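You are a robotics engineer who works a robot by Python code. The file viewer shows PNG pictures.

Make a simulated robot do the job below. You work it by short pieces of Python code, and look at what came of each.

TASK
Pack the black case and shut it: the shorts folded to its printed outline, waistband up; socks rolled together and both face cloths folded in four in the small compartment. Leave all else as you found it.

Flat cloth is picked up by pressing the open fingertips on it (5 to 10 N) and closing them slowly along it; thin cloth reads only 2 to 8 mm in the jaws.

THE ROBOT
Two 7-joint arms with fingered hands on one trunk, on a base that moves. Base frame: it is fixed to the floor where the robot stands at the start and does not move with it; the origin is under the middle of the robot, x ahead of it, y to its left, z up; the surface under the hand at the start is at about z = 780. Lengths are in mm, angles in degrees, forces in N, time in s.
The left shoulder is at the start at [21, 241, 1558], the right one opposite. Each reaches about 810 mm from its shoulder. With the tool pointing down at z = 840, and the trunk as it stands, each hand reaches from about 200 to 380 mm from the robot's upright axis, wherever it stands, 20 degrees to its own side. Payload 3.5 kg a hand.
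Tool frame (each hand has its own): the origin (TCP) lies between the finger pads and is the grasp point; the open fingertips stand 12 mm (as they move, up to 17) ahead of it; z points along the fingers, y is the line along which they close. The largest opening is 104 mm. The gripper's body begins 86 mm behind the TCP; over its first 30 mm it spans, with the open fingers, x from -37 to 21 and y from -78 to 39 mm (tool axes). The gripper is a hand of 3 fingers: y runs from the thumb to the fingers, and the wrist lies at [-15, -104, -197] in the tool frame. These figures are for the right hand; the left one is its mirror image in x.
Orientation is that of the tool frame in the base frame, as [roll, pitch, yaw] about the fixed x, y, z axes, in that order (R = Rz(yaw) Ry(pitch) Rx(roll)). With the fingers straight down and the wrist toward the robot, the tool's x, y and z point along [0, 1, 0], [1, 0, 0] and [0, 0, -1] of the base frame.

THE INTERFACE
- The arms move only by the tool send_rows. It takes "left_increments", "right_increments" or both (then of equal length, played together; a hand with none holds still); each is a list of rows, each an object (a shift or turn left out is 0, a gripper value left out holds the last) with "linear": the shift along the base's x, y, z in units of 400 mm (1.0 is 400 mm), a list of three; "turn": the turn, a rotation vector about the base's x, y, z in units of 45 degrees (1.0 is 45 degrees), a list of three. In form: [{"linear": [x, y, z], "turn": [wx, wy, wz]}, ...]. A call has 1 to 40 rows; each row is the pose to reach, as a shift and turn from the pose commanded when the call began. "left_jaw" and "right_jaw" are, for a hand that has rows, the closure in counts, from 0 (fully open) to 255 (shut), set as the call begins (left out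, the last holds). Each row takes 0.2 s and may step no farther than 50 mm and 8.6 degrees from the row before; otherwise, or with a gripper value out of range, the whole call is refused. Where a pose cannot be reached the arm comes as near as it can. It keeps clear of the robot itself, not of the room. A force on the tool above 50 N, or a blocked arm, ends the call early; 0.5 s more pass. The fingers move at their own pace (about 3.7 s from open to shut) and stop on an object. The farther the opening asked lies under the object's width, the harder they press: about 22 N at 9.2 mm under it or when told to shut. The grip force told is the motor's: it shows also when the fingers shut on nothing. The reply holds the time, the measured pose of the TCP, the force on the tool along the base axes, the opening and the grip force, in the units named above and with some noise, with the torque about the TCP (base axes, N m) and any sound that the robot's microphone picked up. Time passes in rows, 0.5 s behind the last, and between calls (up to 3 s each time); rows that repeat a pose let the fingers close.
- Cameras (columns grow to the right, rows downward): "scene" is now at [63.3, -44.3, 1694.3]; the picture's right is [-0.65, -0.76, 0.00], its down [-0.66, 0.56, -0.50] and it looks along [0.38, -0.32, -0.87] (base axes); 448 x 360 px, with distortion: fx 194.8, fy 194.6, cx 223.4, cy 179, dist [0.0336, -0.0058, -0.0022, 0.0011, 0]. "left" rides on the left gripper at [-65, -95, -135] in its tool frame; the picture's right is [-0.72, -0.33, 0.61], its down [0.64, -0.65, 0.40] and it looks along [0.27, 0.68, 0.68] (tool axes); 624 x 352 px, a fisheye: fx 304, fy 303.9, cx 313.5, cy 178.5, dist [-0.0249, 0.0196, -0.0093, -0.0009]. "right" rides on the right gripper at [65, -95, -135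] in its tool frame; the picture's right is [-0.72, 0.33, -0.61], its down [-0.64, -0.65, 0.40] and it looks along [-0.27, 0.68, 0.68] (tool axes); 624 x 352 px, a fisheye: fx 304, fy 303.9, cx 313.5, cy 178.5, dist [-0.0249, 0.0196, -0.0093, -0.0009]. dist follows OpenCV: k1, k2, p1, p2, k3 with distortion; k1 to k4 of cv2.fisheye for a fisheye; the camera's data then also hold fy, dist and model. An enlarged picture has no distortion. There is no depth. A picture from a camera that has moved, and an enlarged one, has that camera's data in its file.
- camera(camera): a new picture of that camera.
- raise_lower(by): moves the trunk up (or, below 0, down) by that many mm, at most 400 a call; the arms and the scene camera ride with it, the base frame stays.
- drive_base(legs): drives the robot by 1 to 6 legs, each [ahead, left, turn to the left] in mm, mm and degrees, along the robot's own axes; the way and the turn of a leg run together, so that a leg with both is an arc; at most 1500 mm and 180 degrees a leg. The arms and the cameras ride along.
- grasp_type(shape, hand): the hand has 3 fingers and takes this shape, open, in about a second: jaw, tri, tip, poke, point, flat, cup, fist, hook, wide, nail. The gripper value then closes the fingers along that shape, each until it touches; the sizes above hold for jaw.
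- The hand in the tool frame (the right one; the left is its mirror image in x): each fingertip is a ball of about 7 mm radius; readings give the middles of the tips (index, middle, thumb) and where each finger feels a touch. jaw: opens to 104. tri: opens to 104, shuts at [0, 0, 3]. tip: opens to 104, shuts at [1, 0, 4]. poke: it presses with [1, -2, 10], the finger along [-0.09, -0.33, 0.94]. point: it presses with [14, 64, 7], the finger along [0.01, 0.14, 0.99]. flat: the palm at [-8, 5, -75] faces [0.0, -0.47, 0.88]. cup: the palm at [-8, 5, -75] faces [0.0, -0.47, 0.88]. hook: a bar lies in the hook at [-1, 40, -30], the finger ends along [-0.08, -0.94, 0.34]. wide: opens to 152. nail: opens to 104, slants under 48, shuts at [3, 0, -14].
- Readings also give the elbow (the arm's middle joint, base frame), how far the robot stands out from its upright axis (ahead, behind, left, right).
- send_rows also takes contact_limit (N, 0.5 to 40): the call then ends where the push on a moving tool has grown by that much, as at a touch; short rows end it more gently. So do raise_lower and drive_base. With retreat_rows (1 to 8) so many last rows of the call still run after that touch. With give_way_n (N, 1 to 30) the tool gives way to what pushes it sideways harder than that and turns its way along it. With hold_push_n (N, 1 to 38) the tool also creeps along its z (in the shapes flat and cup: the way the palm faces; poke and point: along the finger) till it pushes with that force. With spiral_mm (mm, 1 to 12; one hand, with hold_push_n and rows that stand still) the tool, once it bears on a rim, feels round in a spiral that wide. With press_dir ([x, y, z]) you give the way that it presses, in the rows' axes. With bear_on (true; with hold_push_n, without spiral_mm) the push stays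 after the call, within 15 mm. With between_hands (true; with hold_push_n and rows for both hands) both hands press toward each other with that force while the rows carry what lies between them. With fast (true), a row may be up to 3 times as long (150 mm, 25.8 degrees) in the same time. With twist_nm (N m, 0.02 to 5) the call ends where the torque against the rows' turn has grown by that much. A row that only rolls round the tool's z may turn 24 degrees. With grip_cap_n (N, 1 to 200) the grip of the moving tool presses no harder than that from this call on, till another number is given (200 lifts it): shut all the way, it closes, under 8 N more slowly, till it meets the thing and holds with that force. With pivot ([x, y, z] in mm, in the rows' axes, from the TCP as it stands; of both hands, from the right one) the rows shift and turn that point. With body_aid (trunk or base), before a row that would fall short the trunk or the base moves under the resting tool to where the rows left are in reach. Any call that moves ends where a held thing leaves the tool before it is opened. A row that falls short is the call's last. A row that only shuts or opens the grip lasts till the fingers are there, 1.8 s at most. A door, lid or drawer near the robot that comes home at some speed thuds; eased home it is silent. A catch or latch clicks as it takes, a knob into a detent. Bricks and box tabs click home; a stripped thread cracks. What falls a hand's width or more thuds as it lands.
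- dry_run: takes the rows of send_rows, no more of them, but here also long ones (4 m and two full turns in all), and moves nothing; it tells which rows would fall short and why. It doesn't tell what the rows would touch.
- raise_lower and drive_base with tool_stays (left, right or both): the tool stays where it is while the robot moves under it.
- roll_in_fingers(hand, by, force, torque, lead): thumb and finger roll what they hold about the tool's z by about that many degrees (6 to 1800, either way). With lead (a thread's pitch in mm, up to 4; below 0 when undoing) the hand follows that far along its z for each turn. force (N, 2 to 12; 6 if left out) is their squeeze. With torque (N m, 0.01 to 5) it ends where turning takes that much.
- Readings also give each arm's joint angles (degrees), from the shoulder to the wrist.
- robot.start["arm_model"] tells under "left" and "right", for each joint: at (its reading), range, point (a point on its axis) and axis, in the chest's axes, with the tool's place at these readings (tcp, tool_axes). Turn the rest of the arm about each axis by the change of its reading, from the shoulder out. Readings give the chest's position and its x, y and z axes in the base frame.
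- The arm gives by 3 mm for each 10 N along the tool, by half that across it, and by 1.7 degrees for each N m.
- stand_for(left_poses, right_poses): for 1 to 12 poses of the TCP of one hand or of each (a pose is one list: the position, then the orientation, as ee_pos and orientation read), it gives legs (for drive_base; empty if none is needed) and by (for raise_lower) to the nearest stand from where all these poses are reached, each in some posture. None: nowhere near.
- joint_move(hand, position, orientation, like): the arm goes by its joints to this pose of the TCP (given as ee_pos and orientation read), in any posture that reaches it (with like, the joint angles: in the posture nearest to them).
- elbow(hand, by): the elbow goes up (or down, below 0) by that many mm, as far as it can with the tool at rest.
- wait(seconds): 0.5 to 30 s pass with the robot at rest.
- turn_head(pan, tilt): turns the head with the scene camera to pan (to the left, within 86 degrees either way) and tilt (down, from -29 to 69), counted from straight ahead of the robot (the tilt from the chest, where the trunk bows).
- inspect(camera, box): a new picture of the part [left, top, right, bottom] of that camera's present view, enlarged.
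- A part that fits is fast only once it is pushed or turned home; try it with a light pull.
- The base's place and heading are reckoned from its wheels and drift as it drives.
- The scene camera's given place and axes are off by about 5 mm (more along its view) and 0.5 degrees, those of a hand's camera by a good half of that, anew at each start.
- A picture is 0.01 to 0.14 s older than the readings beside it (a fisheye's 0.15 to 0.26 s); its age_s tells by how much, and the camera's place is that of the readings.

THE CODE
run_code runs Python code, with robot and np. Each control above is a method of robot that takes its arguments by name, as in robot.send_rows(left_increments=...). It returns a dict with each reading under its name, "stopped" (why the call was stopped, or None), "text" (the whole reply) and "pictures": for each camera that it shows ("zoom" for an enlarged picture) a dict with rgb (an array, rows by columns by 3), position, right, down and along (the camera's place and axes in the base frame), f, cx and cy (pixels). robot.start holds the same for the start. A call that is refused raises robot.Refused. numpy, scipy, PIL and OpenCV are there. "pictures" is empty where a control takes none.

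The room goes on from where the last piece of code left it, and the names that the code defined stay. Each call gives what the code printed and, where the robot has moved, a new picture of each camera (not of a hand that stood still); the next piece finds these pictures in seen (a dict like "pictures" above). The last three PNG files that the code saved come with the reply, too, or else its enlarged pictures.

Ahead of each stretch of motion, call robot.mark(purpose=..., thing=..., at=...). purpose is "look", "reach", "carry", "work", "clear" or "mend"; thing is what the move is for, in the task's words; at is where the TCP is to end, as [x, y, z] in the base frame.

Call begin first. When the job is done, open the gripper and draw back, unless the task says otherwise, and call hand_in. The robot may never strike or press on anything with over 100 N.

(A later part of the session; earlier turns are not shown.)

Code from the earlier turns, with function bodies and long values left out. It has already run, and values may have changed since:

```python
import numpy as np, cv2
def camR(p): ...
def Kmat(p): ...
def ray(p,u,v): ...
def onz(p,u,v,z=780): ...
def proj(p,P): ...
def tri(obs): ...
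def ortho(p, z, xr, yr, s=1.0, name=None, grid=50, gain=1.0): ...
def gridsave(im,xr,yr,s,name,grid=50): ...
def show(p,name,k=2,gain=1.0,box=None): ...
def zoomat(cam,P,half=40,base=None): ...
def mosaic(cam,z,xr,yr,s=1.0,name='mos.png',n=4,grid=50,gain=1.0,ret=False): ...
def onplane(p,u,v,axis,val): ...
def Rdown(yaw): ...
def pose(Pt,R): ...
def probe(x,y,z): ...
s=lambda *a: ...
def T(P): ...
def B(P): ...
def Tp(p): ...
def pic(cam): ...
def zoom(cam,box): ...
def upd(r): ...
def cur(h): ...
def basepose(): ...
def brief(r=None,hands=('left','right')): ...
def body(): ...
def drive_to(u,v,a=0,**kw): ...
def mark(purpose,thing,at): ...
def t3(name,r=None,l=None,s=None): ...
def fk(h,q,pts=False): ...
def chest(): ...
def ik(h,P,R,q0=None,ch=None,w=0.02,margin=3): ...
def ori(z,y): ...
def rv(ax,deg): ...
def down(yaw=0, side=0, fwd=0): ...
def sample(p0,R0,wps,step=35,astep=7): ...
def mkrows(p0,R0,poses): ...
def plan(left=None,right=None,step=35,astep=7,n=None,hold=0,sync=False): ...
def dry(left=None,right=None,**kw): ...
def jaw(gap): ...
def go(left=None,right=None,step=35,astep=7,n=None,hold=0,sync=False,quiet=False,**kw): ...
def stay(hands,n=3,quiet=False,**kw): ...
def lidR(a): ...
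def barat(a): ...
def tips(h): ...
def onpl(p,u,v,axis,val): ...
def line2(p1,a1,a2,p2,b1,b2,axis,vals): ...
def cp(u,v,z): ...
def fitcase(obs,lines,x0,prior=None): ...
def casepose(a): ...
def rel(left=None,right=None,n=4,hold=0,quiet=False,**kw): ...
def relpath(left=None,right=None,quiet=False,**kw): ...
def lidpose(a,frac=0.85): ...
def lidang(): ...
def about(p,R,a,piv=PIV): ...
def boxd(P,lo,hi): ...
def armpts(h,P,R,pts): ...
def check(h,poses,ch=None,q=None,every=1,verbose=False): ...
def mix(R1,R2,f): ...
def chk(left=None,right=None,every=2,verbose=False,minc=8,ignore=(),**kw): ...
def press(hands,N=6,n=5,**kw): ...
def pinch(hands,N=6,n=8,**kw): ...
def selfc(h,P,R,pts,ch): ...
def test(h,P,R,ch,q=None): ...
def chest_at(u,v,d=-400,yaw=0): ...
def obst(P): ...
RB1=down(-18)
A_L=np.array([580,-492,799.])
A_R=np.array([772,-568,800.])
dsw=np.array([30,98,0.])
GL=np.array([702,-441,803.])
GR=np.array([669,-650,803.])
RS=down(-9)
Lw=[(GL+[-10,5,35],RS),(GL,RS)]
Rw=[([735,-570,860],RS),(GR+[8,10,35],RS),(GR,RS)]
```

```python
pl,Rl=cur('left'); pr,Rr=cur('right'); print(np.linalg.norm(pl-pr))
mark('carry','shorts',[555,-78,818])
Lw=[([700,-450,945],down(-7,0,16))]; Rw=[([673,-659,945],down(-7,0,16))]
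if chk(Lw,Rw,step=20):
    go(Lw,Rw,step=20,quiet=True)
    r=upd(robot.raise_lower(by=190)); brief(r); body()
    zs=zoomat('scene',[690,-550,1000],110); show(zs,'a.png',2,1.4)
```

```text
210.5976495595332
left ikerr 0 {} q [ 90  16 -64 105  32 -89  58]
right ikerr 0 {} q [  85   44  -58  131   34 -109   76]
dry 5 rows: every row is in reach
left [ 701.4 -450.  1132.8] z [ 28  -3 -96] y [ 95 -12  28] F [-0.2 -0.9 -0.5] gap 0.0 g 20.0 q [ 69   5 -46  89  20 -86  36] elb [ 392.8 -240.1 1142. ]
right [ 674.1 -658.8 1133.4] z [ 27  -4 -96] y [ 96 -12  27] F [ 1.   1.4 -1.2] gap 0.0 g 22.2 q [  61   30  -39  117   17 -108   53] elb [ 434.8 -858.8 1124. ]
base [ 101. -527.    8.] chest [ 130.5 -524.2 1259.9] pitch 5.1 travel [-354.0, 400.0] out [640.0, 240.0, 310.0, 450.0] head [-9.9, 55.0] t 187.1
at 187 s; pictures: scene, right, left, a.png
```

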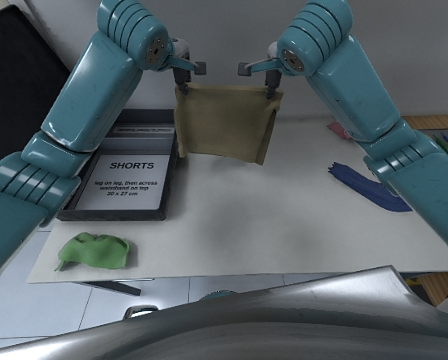

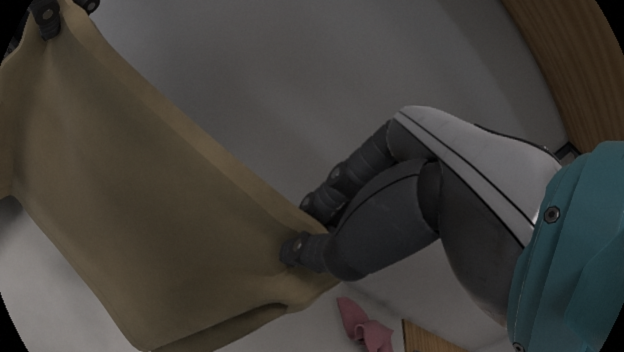

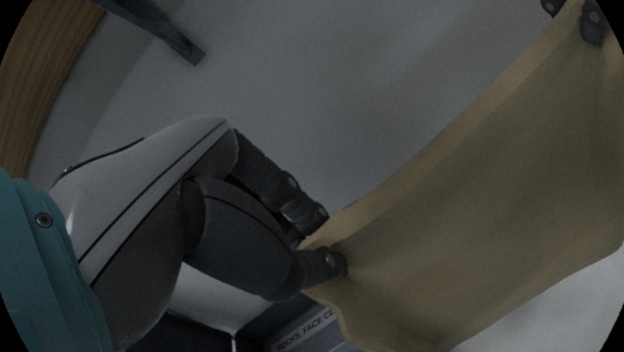

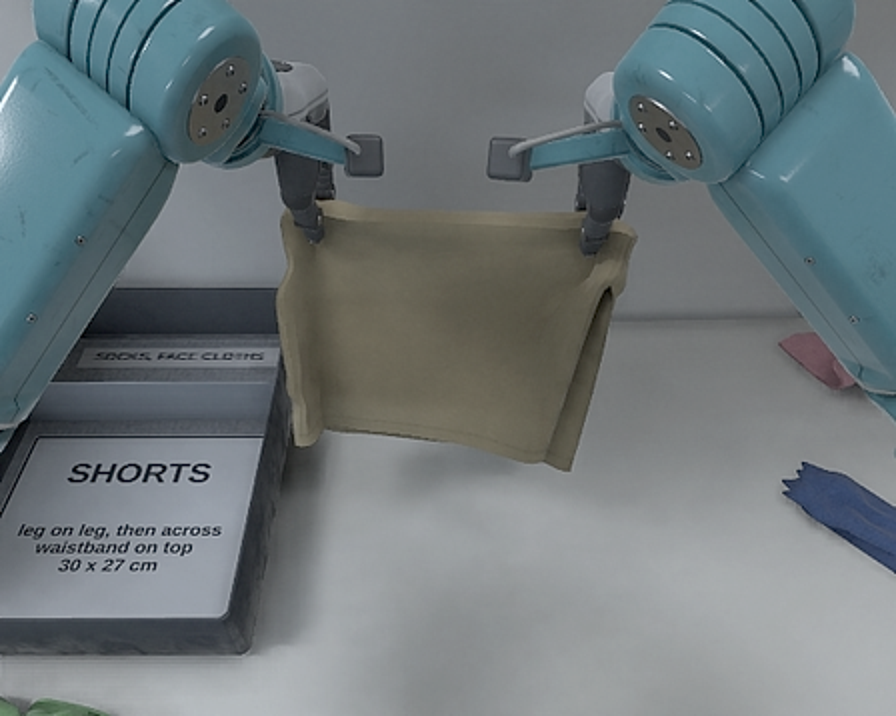

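```python
r=drive_to(100,-350,8); brief(r); body()
m=mosaic('scene',785,(450,1050),(-450,80),1.3,'mos.png',gain=1.6,grid=50,n=3)
zs=zoom('scene',[150,60,310,188]); show(zs,'a.png',2,1.4)
```

```text
left [ 700.2 -278.4 1134.1] z [ 27  -3 -96] y [ 95 -12  28] F [-0.1 -1.3 -0.8] gap 0.0 g 20.2 q [ 69   5 -46  89  20 -86  36] elb [ 394.   -66.7 1143. ]
right [ 672.3 -487.6 1134.4] z [ 27  -4 -96] y [ 95 -12  27] F [ 0.5  2.3 -1. ] gap 0.0 g 21.8 q [  61   30  -39  117   17 -108   53] elb [ 433.1 -686.  1124. ]
base [  99.3 -353.3    7.5] chest [ 129.7 -350.1 1260. ] pitch 5.1 travel [-354.0, 400.0] out [640.0, 240.0, 310.0, 450.0] head [-9.9, 55.0] t 191.1
at 192 s; pictures: scene, right, left, mos.png, a.png
```

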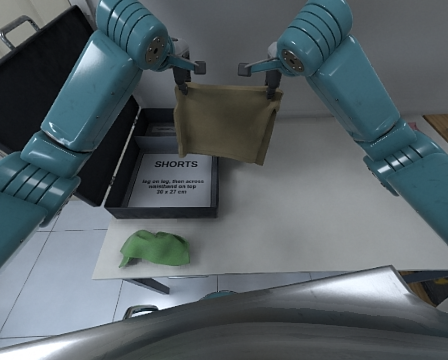

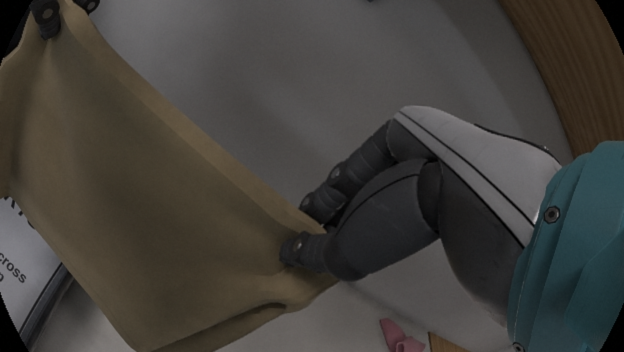

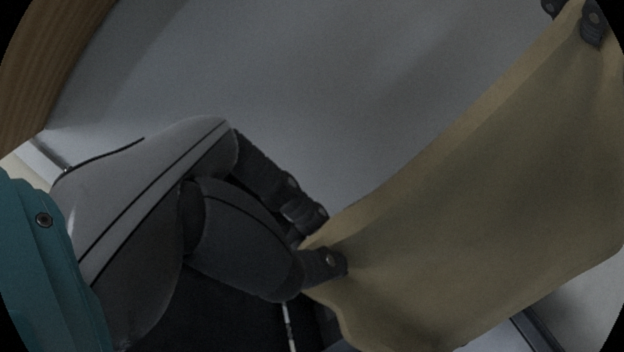

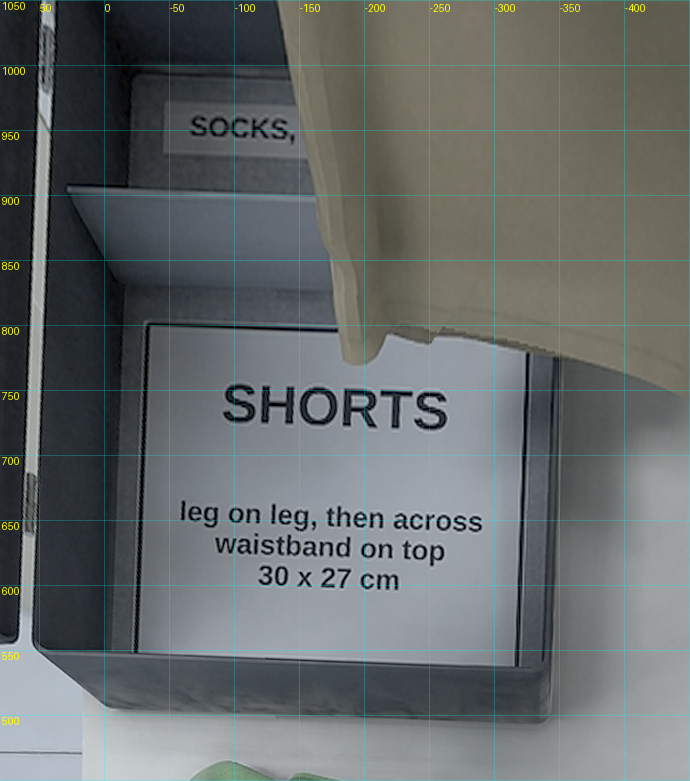

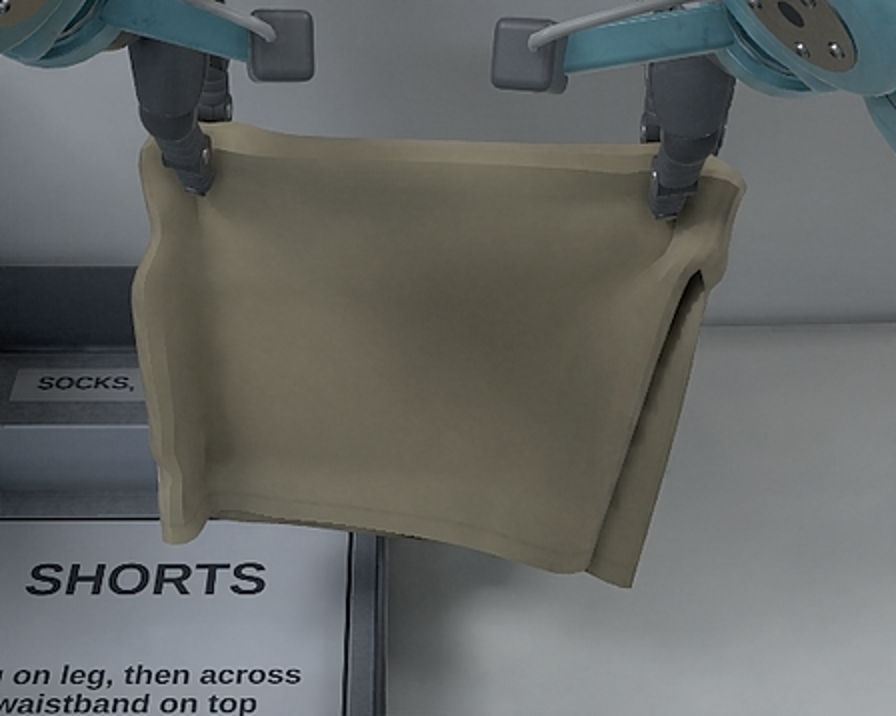

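```python
OFF=np.array([14,-4,0.])
pl,Rl=cur('left'); pr,Rr=cur('right')
def pairw(pts,yaw=-1.6,sep=210.5):
    d=np.array([-np.sin(np.radians(yaw)),np.cos(np.radians(yaw)),0])*sep
    return [(np.array(p[:3])+d,down(yaw+4,0,p[3])) for p in pts],[(np.array(p[:3],float),down(yaw,0,p[3])) for p in pts]
Lw,Rw=pairw([(735,-380,1132,18),(778,-299,1120,20)])
Lw2,Rw2=pairw([(778,-299,1008,20),(745,-298,985,18),(660,-296,908,12),(610,-294,868,7)])
if chk(Lw+Lw2,Rw+Rw2,step=30,sync=True,minc=4):
    go(Lw,Rw,step=20,sync=True,hold=2)
    go(Lw2,Rw2,step=16,sync=True)
    m=mosaic('scene',790,(450,1000),(-450,80),1.5,'mos.png',gain=1.6,grid=50,n=3)
```

```text
left ikerr 0 {'lid': (38, 'fore', 12), 'case': (41, 'thumb', 18)} q [ 32  32 -41  98  16 -62  38]
right ikerr 0 {'case': (41, 'thumb', 18)} q [ 43   6 -64  87  -5 -85  71]
dry 19 rows: every row is in reach
left [ 783.6  -87.5 1119.5] z [ 34   1 -94] y [94  4 34] F [-0.2 -0.3 -0.2] gap 0.0 g 19.9 q [ 69  18 -37  73  24 -67  24] elb [ 377.6    2.4 1151. ]
right [ 777.6 -298.  1119.8] z [ 34  -1 -94] y [94 -3 34] F [ 0.6  1.5 -1. ] gap 0.0 g 22.0 q [ 75   0 -52  68   5 -83  54] elb [ 464.6 -524.3 1170. ]
left [616.  -84.2 868.2] z [ 13   1 -99] y [99  4 13] F [0.3 0.3 0.5] gap 0.0 g 20.5 q [ 32  32 -40  98  15 -62  38] elb [ 237.4   52.  1030. ]
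right [ 610.  -293.8  868.7] z [ 13   0 -99] y [99 -3 13] F [ 0.7  1.1 -0.8] gap 0.0 g 22.2 q [ 43   6 -63  87  -6 -85  71] elb [ 374.8 -562.8 1026. ]
at 201 s; pictures: scene, right, left, mos.png
```

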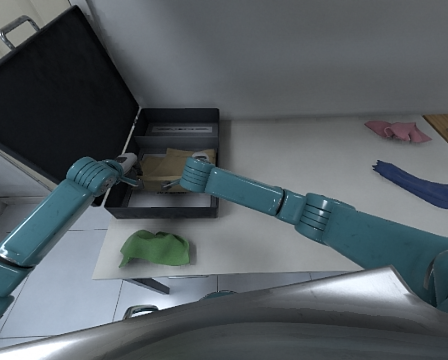

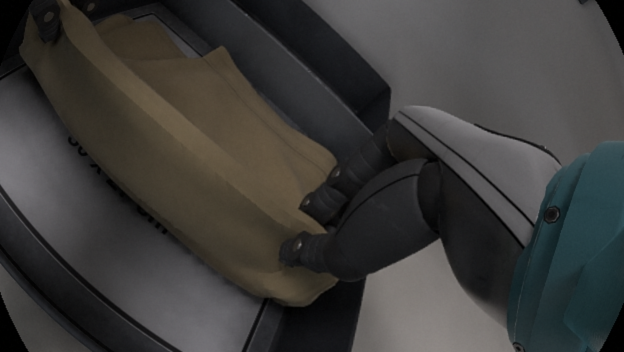

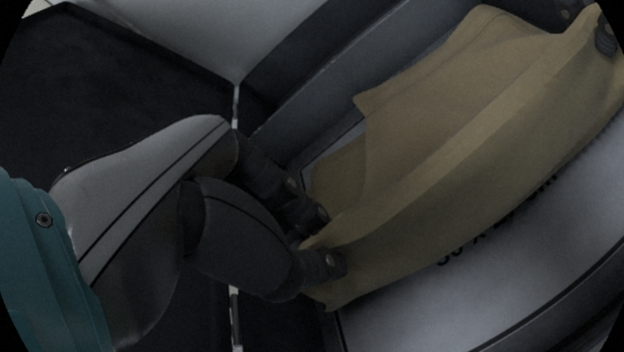

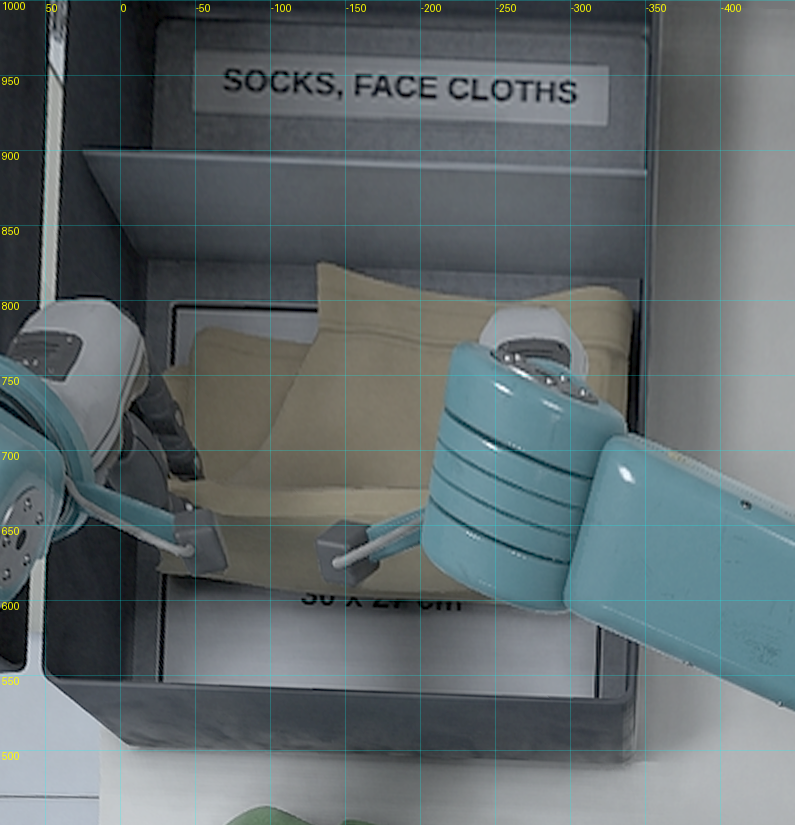

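```python
Lw,Rw=pairw([(580,-290,842,3),(556,-288,820,0)])
chk(Lw,Rw,step=12,sync=True)
go(Lw,Rw,step=12,sync=True)
m=mosaic('scene',795,(450,900),(-400,50),1.8,'mos.png',gain=1.6,grid=50,n=4)
```

```text
left ikerr 0 {'lid': (45, 'hand', 6), 'case': (-2, 'knuckle', 6)} q [ 26  35 -41 100  18 -63  38]
right ikerr 0 {'case': (-2, 'knuckle', 6)} q [ 37   5 -64  87  -5 -86  73]
dry 7 rows: every row is in reach
left [561.5 -77.5 821. ] z [  -1    0 -100] y [100   5  -1] F [ 0.2 -1.   0. ] gap 0.0 g 19.7 q [ 26  34 -40 100  18 -63  38] elb [ 208.7   61.  1024. ]
right [ 556.6 -287.7  820.3] z [   0    0 -100] y [100  -3   0] F [0.6 0.8 1.5] gap 0.0 g 21.9 q [ 37   5 -65  87  -4 -86  73] elb [ 352.  -561.7 1009. ]
at 203 s; pictures: scene, right, left, mos.png
```

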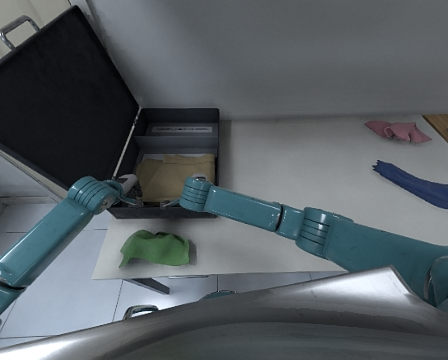

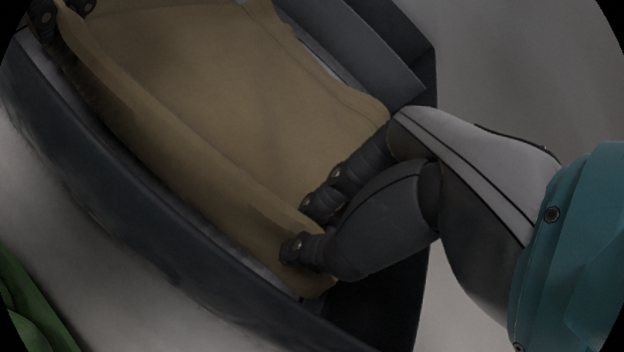

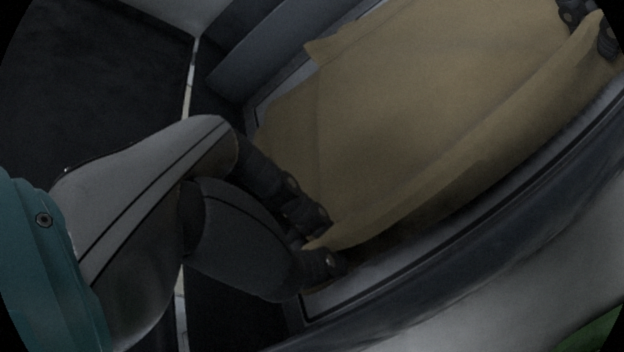

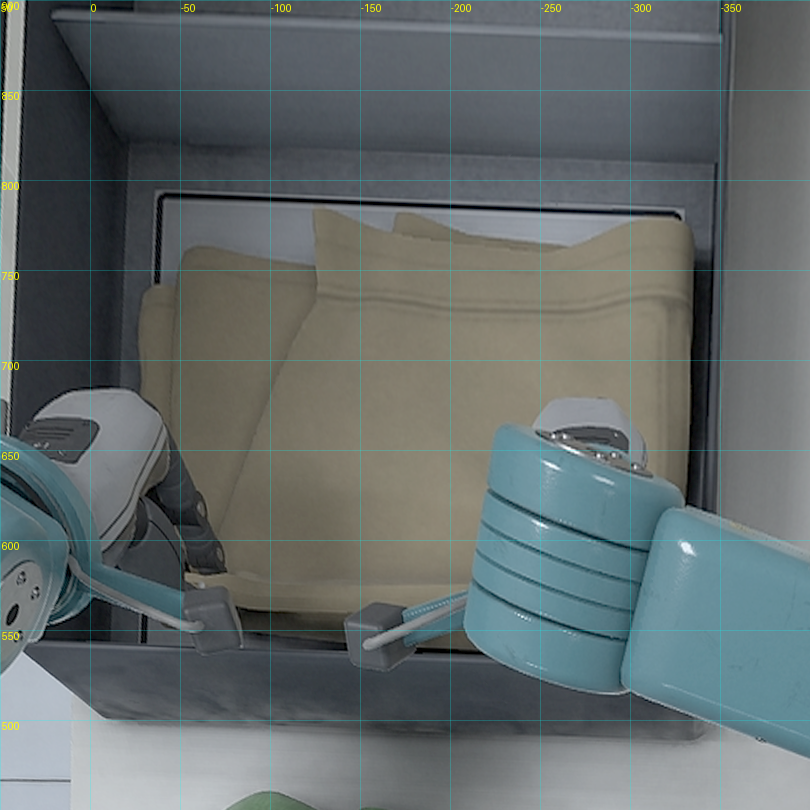

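```python
mark('clear','shorts',[580,-290,950])
r=rel([3,0,8],[5,0,8],n=4,hold=3,left_jaw=jaw(34),right_jaw=jaw(34))
pl,Rl=cur('left'); pr,Rr=cur('right')
Lw=[(pl+[2,0,50],Rl),([560,-150,940],down(-15,0,10))]; Rw=[(pr+[2,0,50],Rr),([570,-470,940],down(0,0,10))]
if chk(Lw,Rw,sync=True,ignore=('case',)):
    go(Lw,Rw,sync=True,step=25)
    m=mosaic('scene',795,(450,900),(-400,50),1.8,'mos.png',gain=1.6,grid=50,n=4)
    zl=zoom('left',[300,40,600,340]); show(zl,'a.png',1.3,1.8)
    zr=zoom('right',[30,0,330,260]); show(zr,'b.png',1.3,1.8)
```

```text
left [564.8 -76.9 828. ] z [  -1    0 -100] y [100   5  -1] F [-0.1  0.5  0.3] gap 34.1 g 0.1 q [ 27  34 -40 100  19 -64  38] elb [ 212.6   61.9 1026. ]
right [ 561.4 -288.5  827.9] z [   0    0 -100] y [100  -3   0] F [-0.5 -0.1  0. ] gap 34.4 g 0.0 q [ 38   5 -64  87  -3 -86  72] elb [ 355.2 -562.1 1011. ]
left ikerr 0 {'lid': (52, 'hand', 0), 'case': (40, 'knuckle', 0)} q [ 32  37 -41 119  25 -68  31]
right ikerr 0 {'case': (40, 'knuckle', 0)} q [ 34  39 -52 128   4 -91  66]
dry 7 rows: every row is in reach
left [ 560.2 -150.2  940.2] z [ 17  -5 -98] y [ 95 -26  18] F [-0.5  0.9  0.3] gap 34.1 g 0.1 q [ 32  38 -41 119  25 -67  31] elb [ 225.6   77.1 1043.9]
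right [ 569.3 -469.8  940.1] z [ 17   0 -99] y [99  0 17] F [0.6 0.3 0. ] gap 34.4 g 0.1 q [ 33  39 -52 128   4 -91  65] elb [ 336.2 -738.4 1047. ]
at 207 s; pictures: scene, right, left, mos.png, a.png, b.png
```

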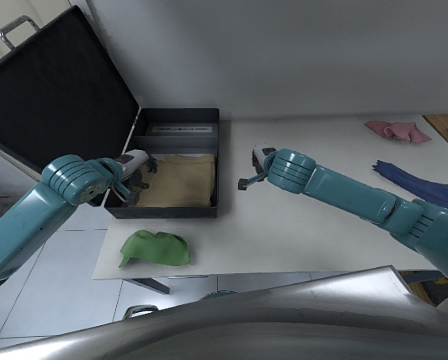

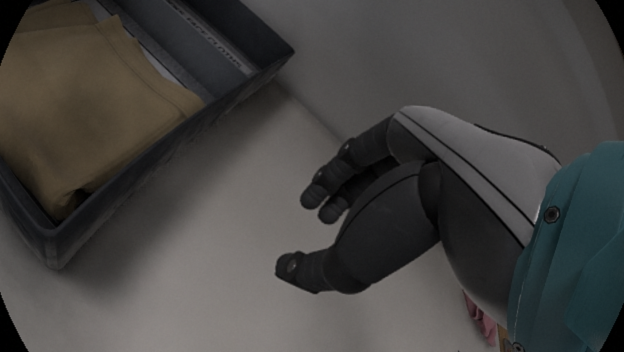

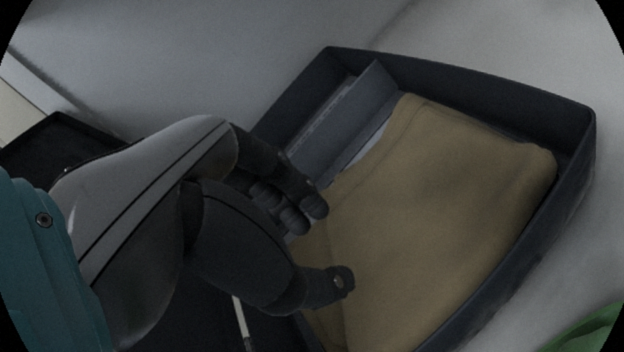

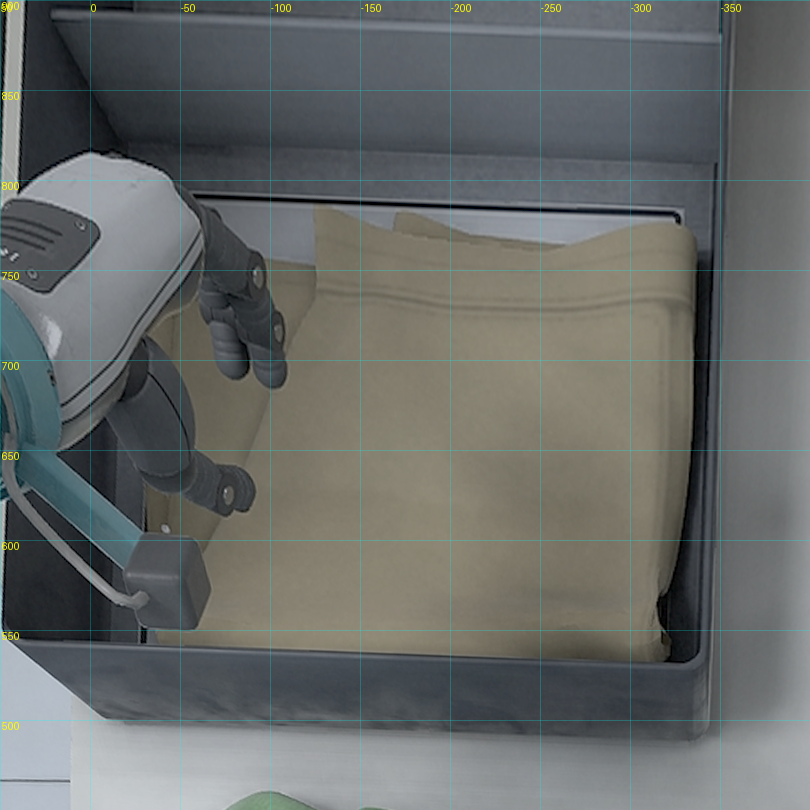

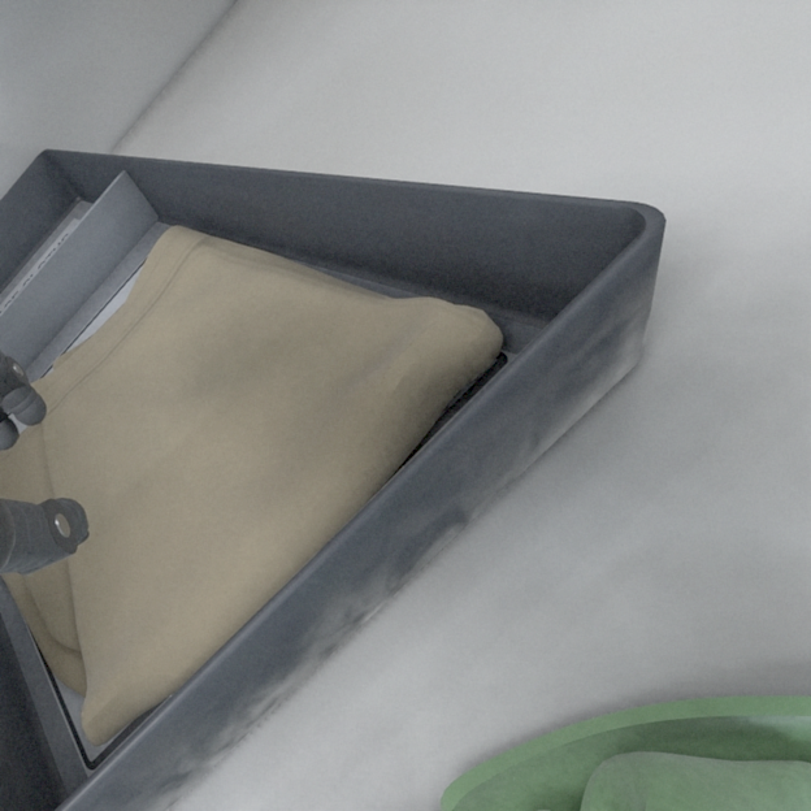

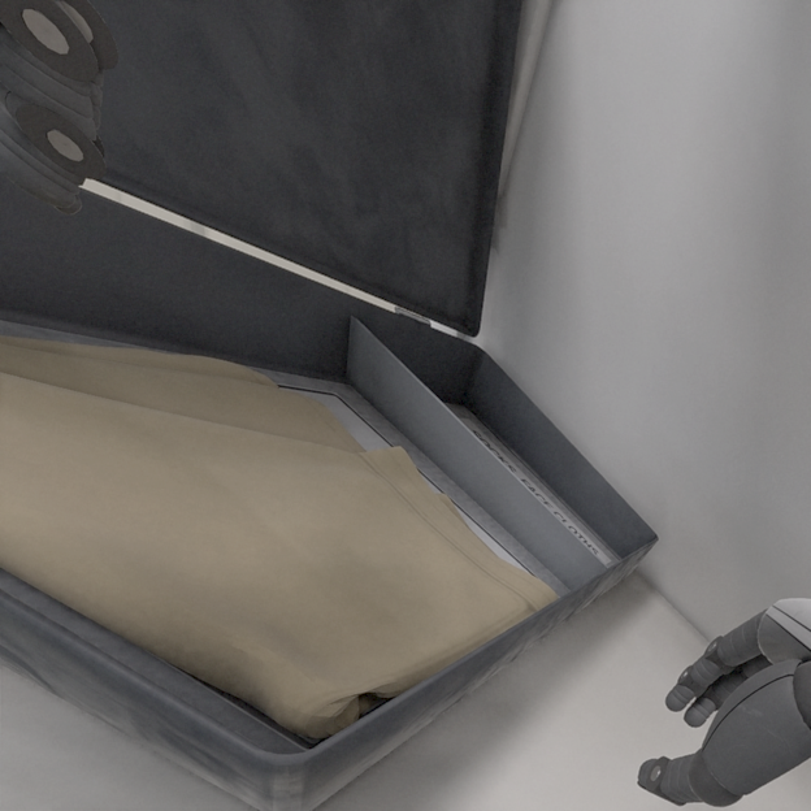

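```python
mark('reach','socks',[680,-990,795])
r=drive_to(90,-985,0); brief(r,[])
r=upd(robot.raise_lower(by=-80,tool_stays='both')); brief(r); body()
m=mosaic('scene',786,(420,820),(-1380,-880),2,'mos.png',gain=1.6,grid=50,n=4)
```

```text
left [ 574.  -833.2  941.5] z [ 16  -7 -98] y [ 91 -38  18] F [0.4 0.5 0.8] gap 34.1 g 0.2 q [ 42  38 -37 130  32 -83  34] elb [ 320.3 -557.5  983. ]
right [  538.1 -1150.4   941.4] z [ 17  -3 -99] y [ 98 -13  17] F [ 0.2 -0.3  0.6] gap 34.4 g 0.1 q [  44   37  -45  139   13 -108   62] elb [  319.7 -1375.4   981. ]
base [  87.5 -970.8   -0.5] chest [ 141.4 -969.1 1180.3] pitch 8.6 travel [-274.0, 480.0] out [540.0, 240.0, 490.0, 480.0] head [-9.9, 55.0] t 212.6
at 213 s; pictures: scene, right, left, mos.png
```

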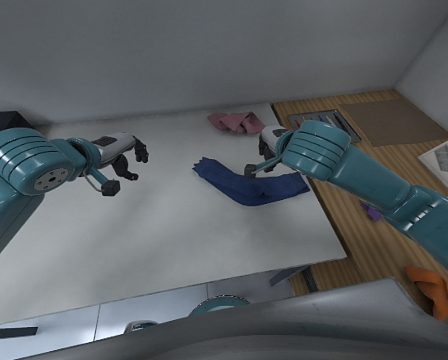

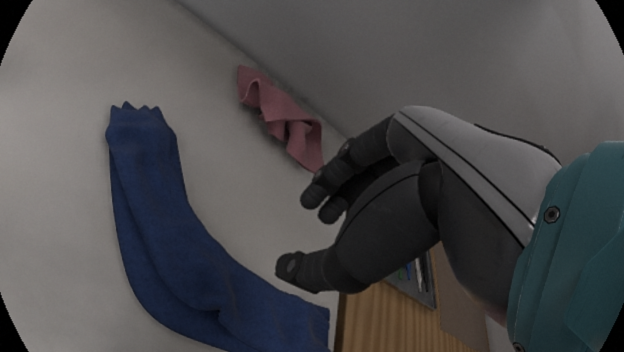

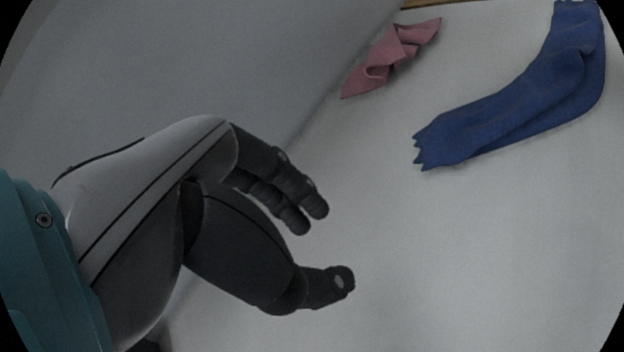

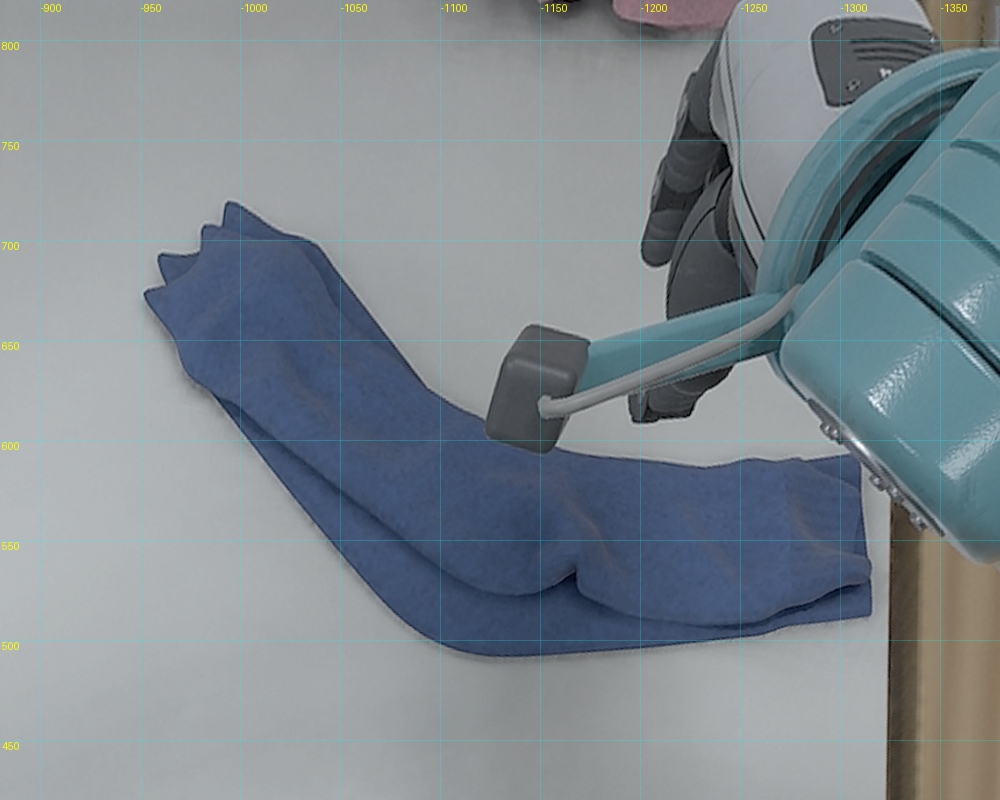

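```python
def dirv(a): return np.array([np.cos(np.radians(a)),np.sin(np.radians(a)),0])
d1=dirv(-138); G=np.array([674,-994,795.])
for h,q0 in (('right',None),('left',None)):
  for yaw in (-48,132):
    sg=1 if yaw<0 else -1; q=None
    for P,sd in ((G,0),(G+d1*30+[0,0,38],35),(G+d1*78+[0,0,22],65)):
        print(h,yaw,sd,test(h,P,down(yaw,sg*sd),chest(),q)); q=ik(h,P,down(yaw,sg*sd),q)[0]
```

```text
right -48 0 err 0 q [ 59 -13 -55  50  -3 -95  94] self (82, 'fore') {}
right -48 35 err 0 q [ 38   9 -52  98 -14 -85 110] self (70, 'fore') {}
right -48 65 err 0 q [ 19  23 -51 105 -40 -54 145] self (51, 'fore') {'desk': 16}
right 132 0 err 54 q [  79   -9  -67   11   94  -87 -117] self (116, 'fore') {}
right 132 35 err 0 q [  62   20  -55   65   96  -70 -119] self (159, 'fore') {}
right 132 65 err 0 q [  35   29  -37   81  106  -58 -153] self (163, 'fore') {'table': 11}
left -48 0 err 0 q [ 56   4 -50  65  41 -59  -6] self (105, 'fore') {}
left -48 35 err 0 q [ 53   1 -66  83   0 -74  10] self (85, 'fore') {}
left -48 65 err 0 q [ 51 -11 -87  69 -29 -82  19] self (52, 'fore') {'table': 11}
left 132 0 err 105 q [  79  -20  -76   19   59 -105  169] self (95, 'fore') {}
left 132 35 err 141 q [  60  -20  -48   42   -8 -112  169] self (75, 'fore') {}
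left 132 65 err 196 q [  33  -20  -50   65  -58 -112  169] self (-9, 'fore') {}
at 213 s; pictures: none, as the robot has not moved
```

```python
R0=down(-48)
Lw=[([480,-760,880],down(-50))]; Rw=[([640,-1040,880],down(-35,0,4)),(G+[0,0,40],R0),(G+[0,0,9],R0)]
if chk(Lw,Rw,step=28):
    go(Lw,Rw,step=28,right_jaw=jaw(44),quiet=True)
    r=rel(None,[0,0,-7],n=3,hold=4,hold_push_n=7)
    mark('work','socks',G+d1*78+[0,0,22])
    r=pinch('right',7,8)
    W=[(G+d1*6+[0,0,18],down(-48,12)),(G+d1*30+[0,0,38],down(-48,35)),(G+d1*60+[0,0,36],down(-48,55)),(G+d1*80+[0,0,22],down(-48,66))]
    if chk(None,W,step=14,astep=5):
        go(None,W,step=14,astep=5)
        zs=zoomat('scene',G+d1*50,40); show(zs,'a.png',2,1.6)
        zl=zoomat('left',G+d1*50,50); show(zl,'b.png',1.2,1.8)
```

```text
left ikerr 0 {} q [ 27  63 -31 133  63 -62   3]
right ikerr 0 {} q [ 62 -11 -60  52   3 -97  96]
dry 10 rows: every row is in reach
right [ 674.5 -994.3  794.3] z [   0   -1 -100] y [ 67 -75   1] F [-0.4 -0.2  6.6] gap 43.4 g 0.0 q [ 64 -10 -66  49   9 -95 100] elb [  407.6 -1131.3  1022. ]
right [ 674.4 -993.9  794.2] z [   0    0 -100] y [ 67 -75   0] F [ 0.7 -1.2  6.3] gap 0.0 g 21.4 q [ 64 -10 -66  49   9 -95 100] elb [  407.8 -1132.3  1022. ]
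right ikerr 0 {'table': (37, 'knuckle', 13), 'desk': (34, 'upper', 13)} q [ 29  29 -65 105 -39 -61 157]
dry 14 rows: every row is in reach
right [  613.7 -1048.    813.7] z [ 68  62 -41] y [ 67 -74   0] F [ 3.3 -0.6  3. ] gap 0.0 g 22.0 q [ 30  30 -67 104 -40 -61 159] elb [  269.  -1336.5   924. ]
at 224 s; pictures: scene, right, left, a.png, b.png
```

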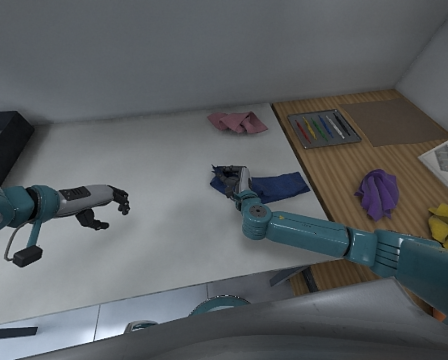

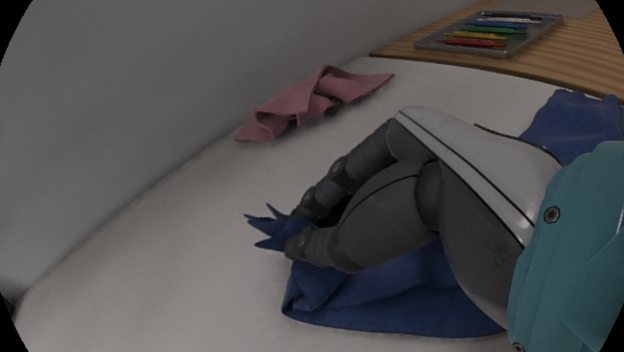

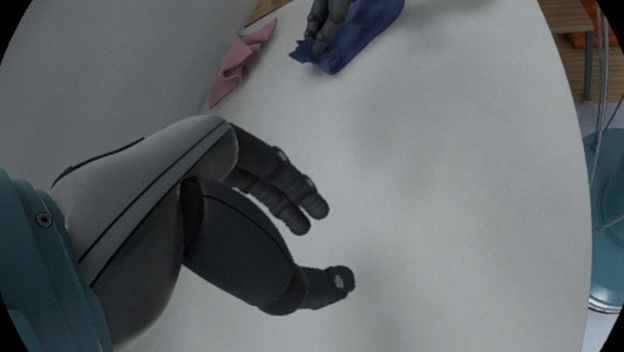

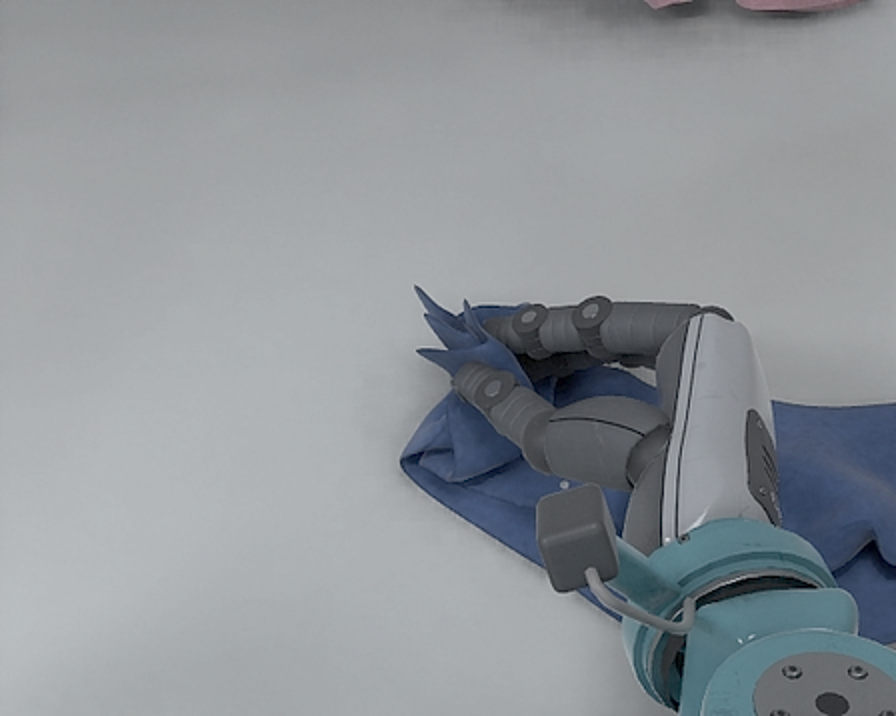

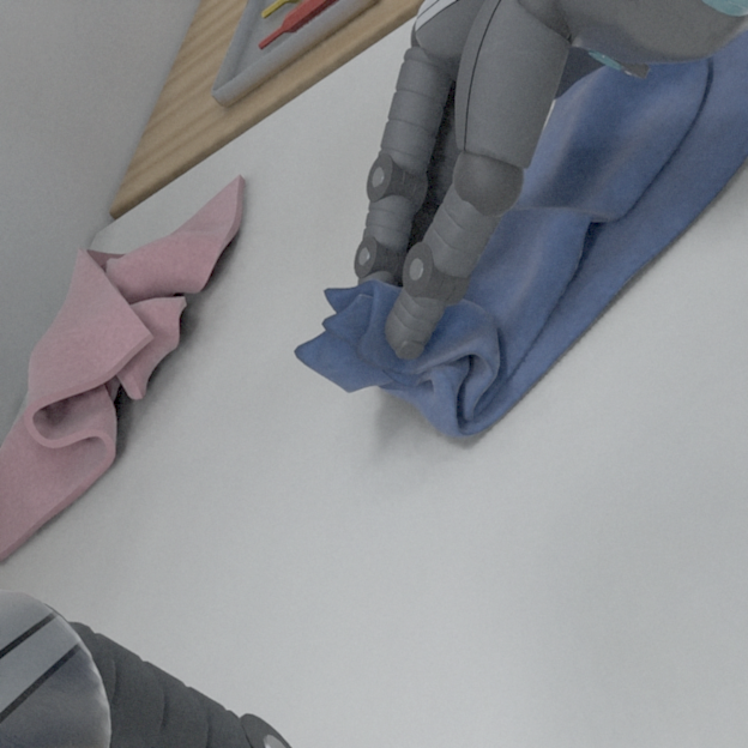

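```python
p,R=cur('right')
W=[(p+d1*18+[0,0,4],down(-48,72))]
if chk(None,W,step=8,astep=3):
    go(None,W,step=8,astep=3,quiet=True)
    r=rel(None,[0,0,0],n=6,right_jaw=jaw(44),quiet=True)
    p,R=cur('right')
    W=[(p+d1*25+[0,0,25],down(-48,60)),(p+d1*15+[0,0,70],down(-48,25))]
    go(None,W,step=20)
    zs=zoomat('scene',G+d1*50,40); show(zs,'a.png',2,1.6)
    zl=zoomat('left',G+d1*50,40); show(zl,'b.png',1.2,1.8)
    zr=zoomat('right',G+d1*70,70); show(zr,'c.png',1.2,1.8)
```

```text
right ikerr 0 {'table': (30, 'palm', 2), 'desk': (35, 'upper', 2)} q [ 26  32 -66 105 -49 -59 168]
dry 3 rows: every row is in reach
right [  588.9 -1070.1   887.2] z [ 31  28 -91] y [ 67 -74   0] F [ 0.5 -1.3  1. ] gap 43.7 g 0.0 q [  44   20  -55  118   -1 -109  108] elb [  342.2 -1292.5   950. ]
at 229 s; pictures: scene, right, a.png, b.png, c.png
```

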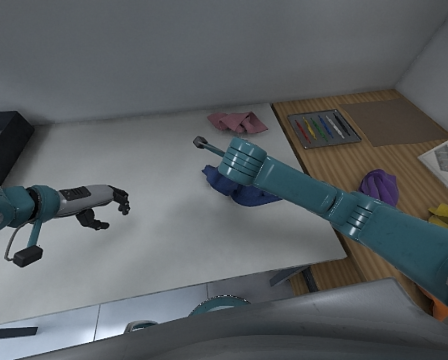

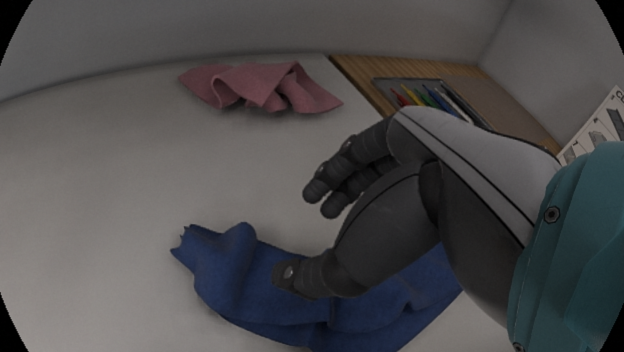

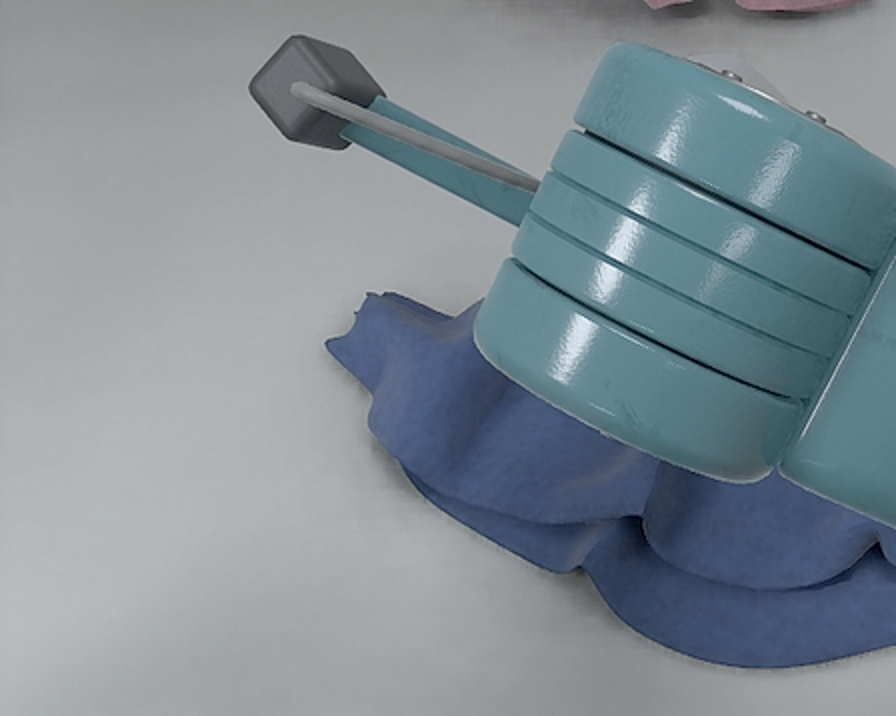

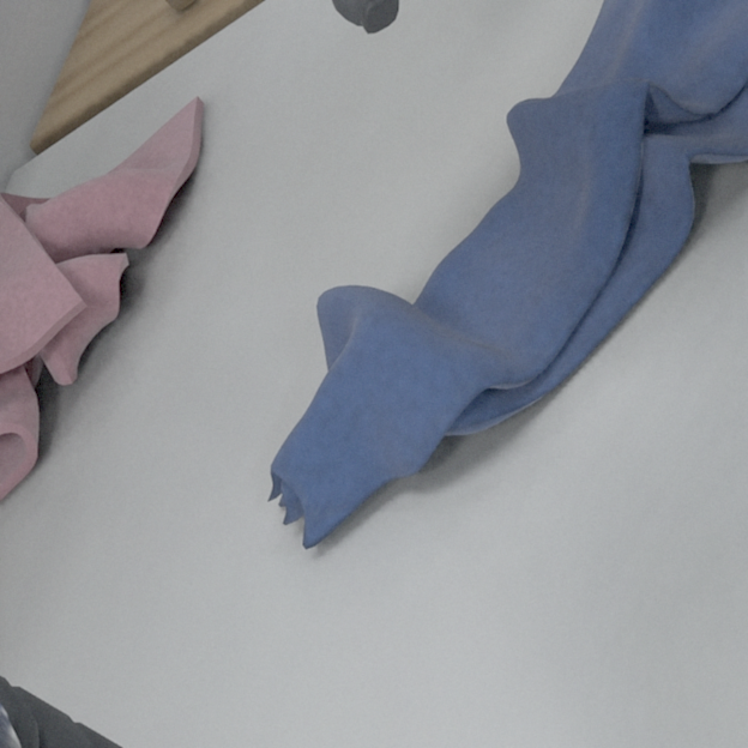

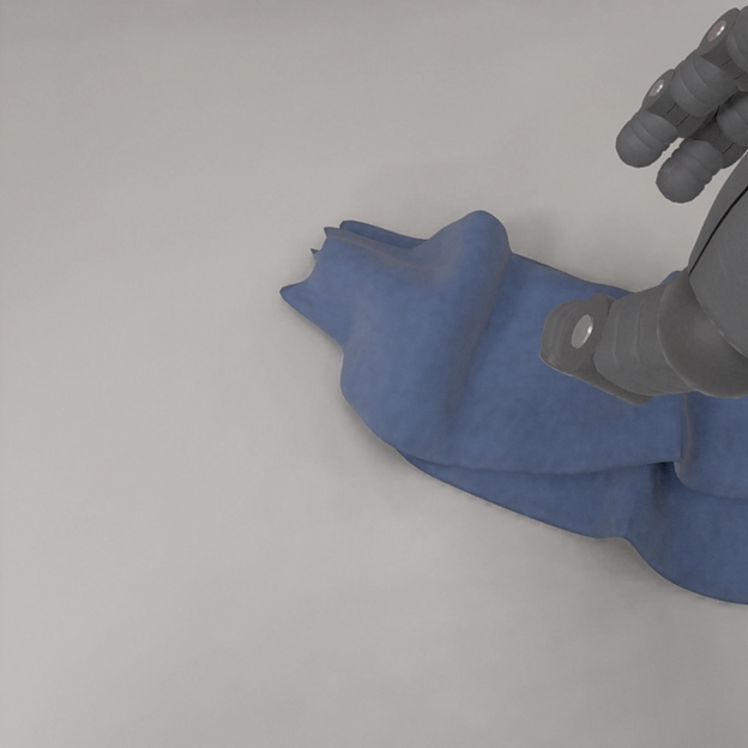

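```python
G=np.array([552,-1290,795.]); R0=down(0)
Rw=[([570,-1200,880],down(-20,10)),(G+[0,0,55],R0)]
if chk(None,Rw,step=30):
    mark('mend','socks',G)
    go(None,Rw,step=30,right_jaw=jaw(46))
    m=mosaic('scene',786,(420,820),(-1380,-880),2,'mos.png',gain=1.6,grid=50,n=4)
    zr=zoomat('right',G,90); ortho(zr,786,(460,640),(-1350,-1130),4,'a.png',gain=1.8,grid=20)
```

```text
right ikerr 0 {} q [ 38  69 -47 122  37 -62  54]
dry 8 rows: every row is in reach
right [  553.  -1290.    850.6] z [   0    1 -100] y [100   0   0] F [-0.1 -0.   0. ] gap 45.3 g 0.0 q [ 36  69 -45 122  37 -62  53] elb [  233.5 -1484.8  1073. ]
at 231 s; pictures: scene, right, mos.png, a.png
```

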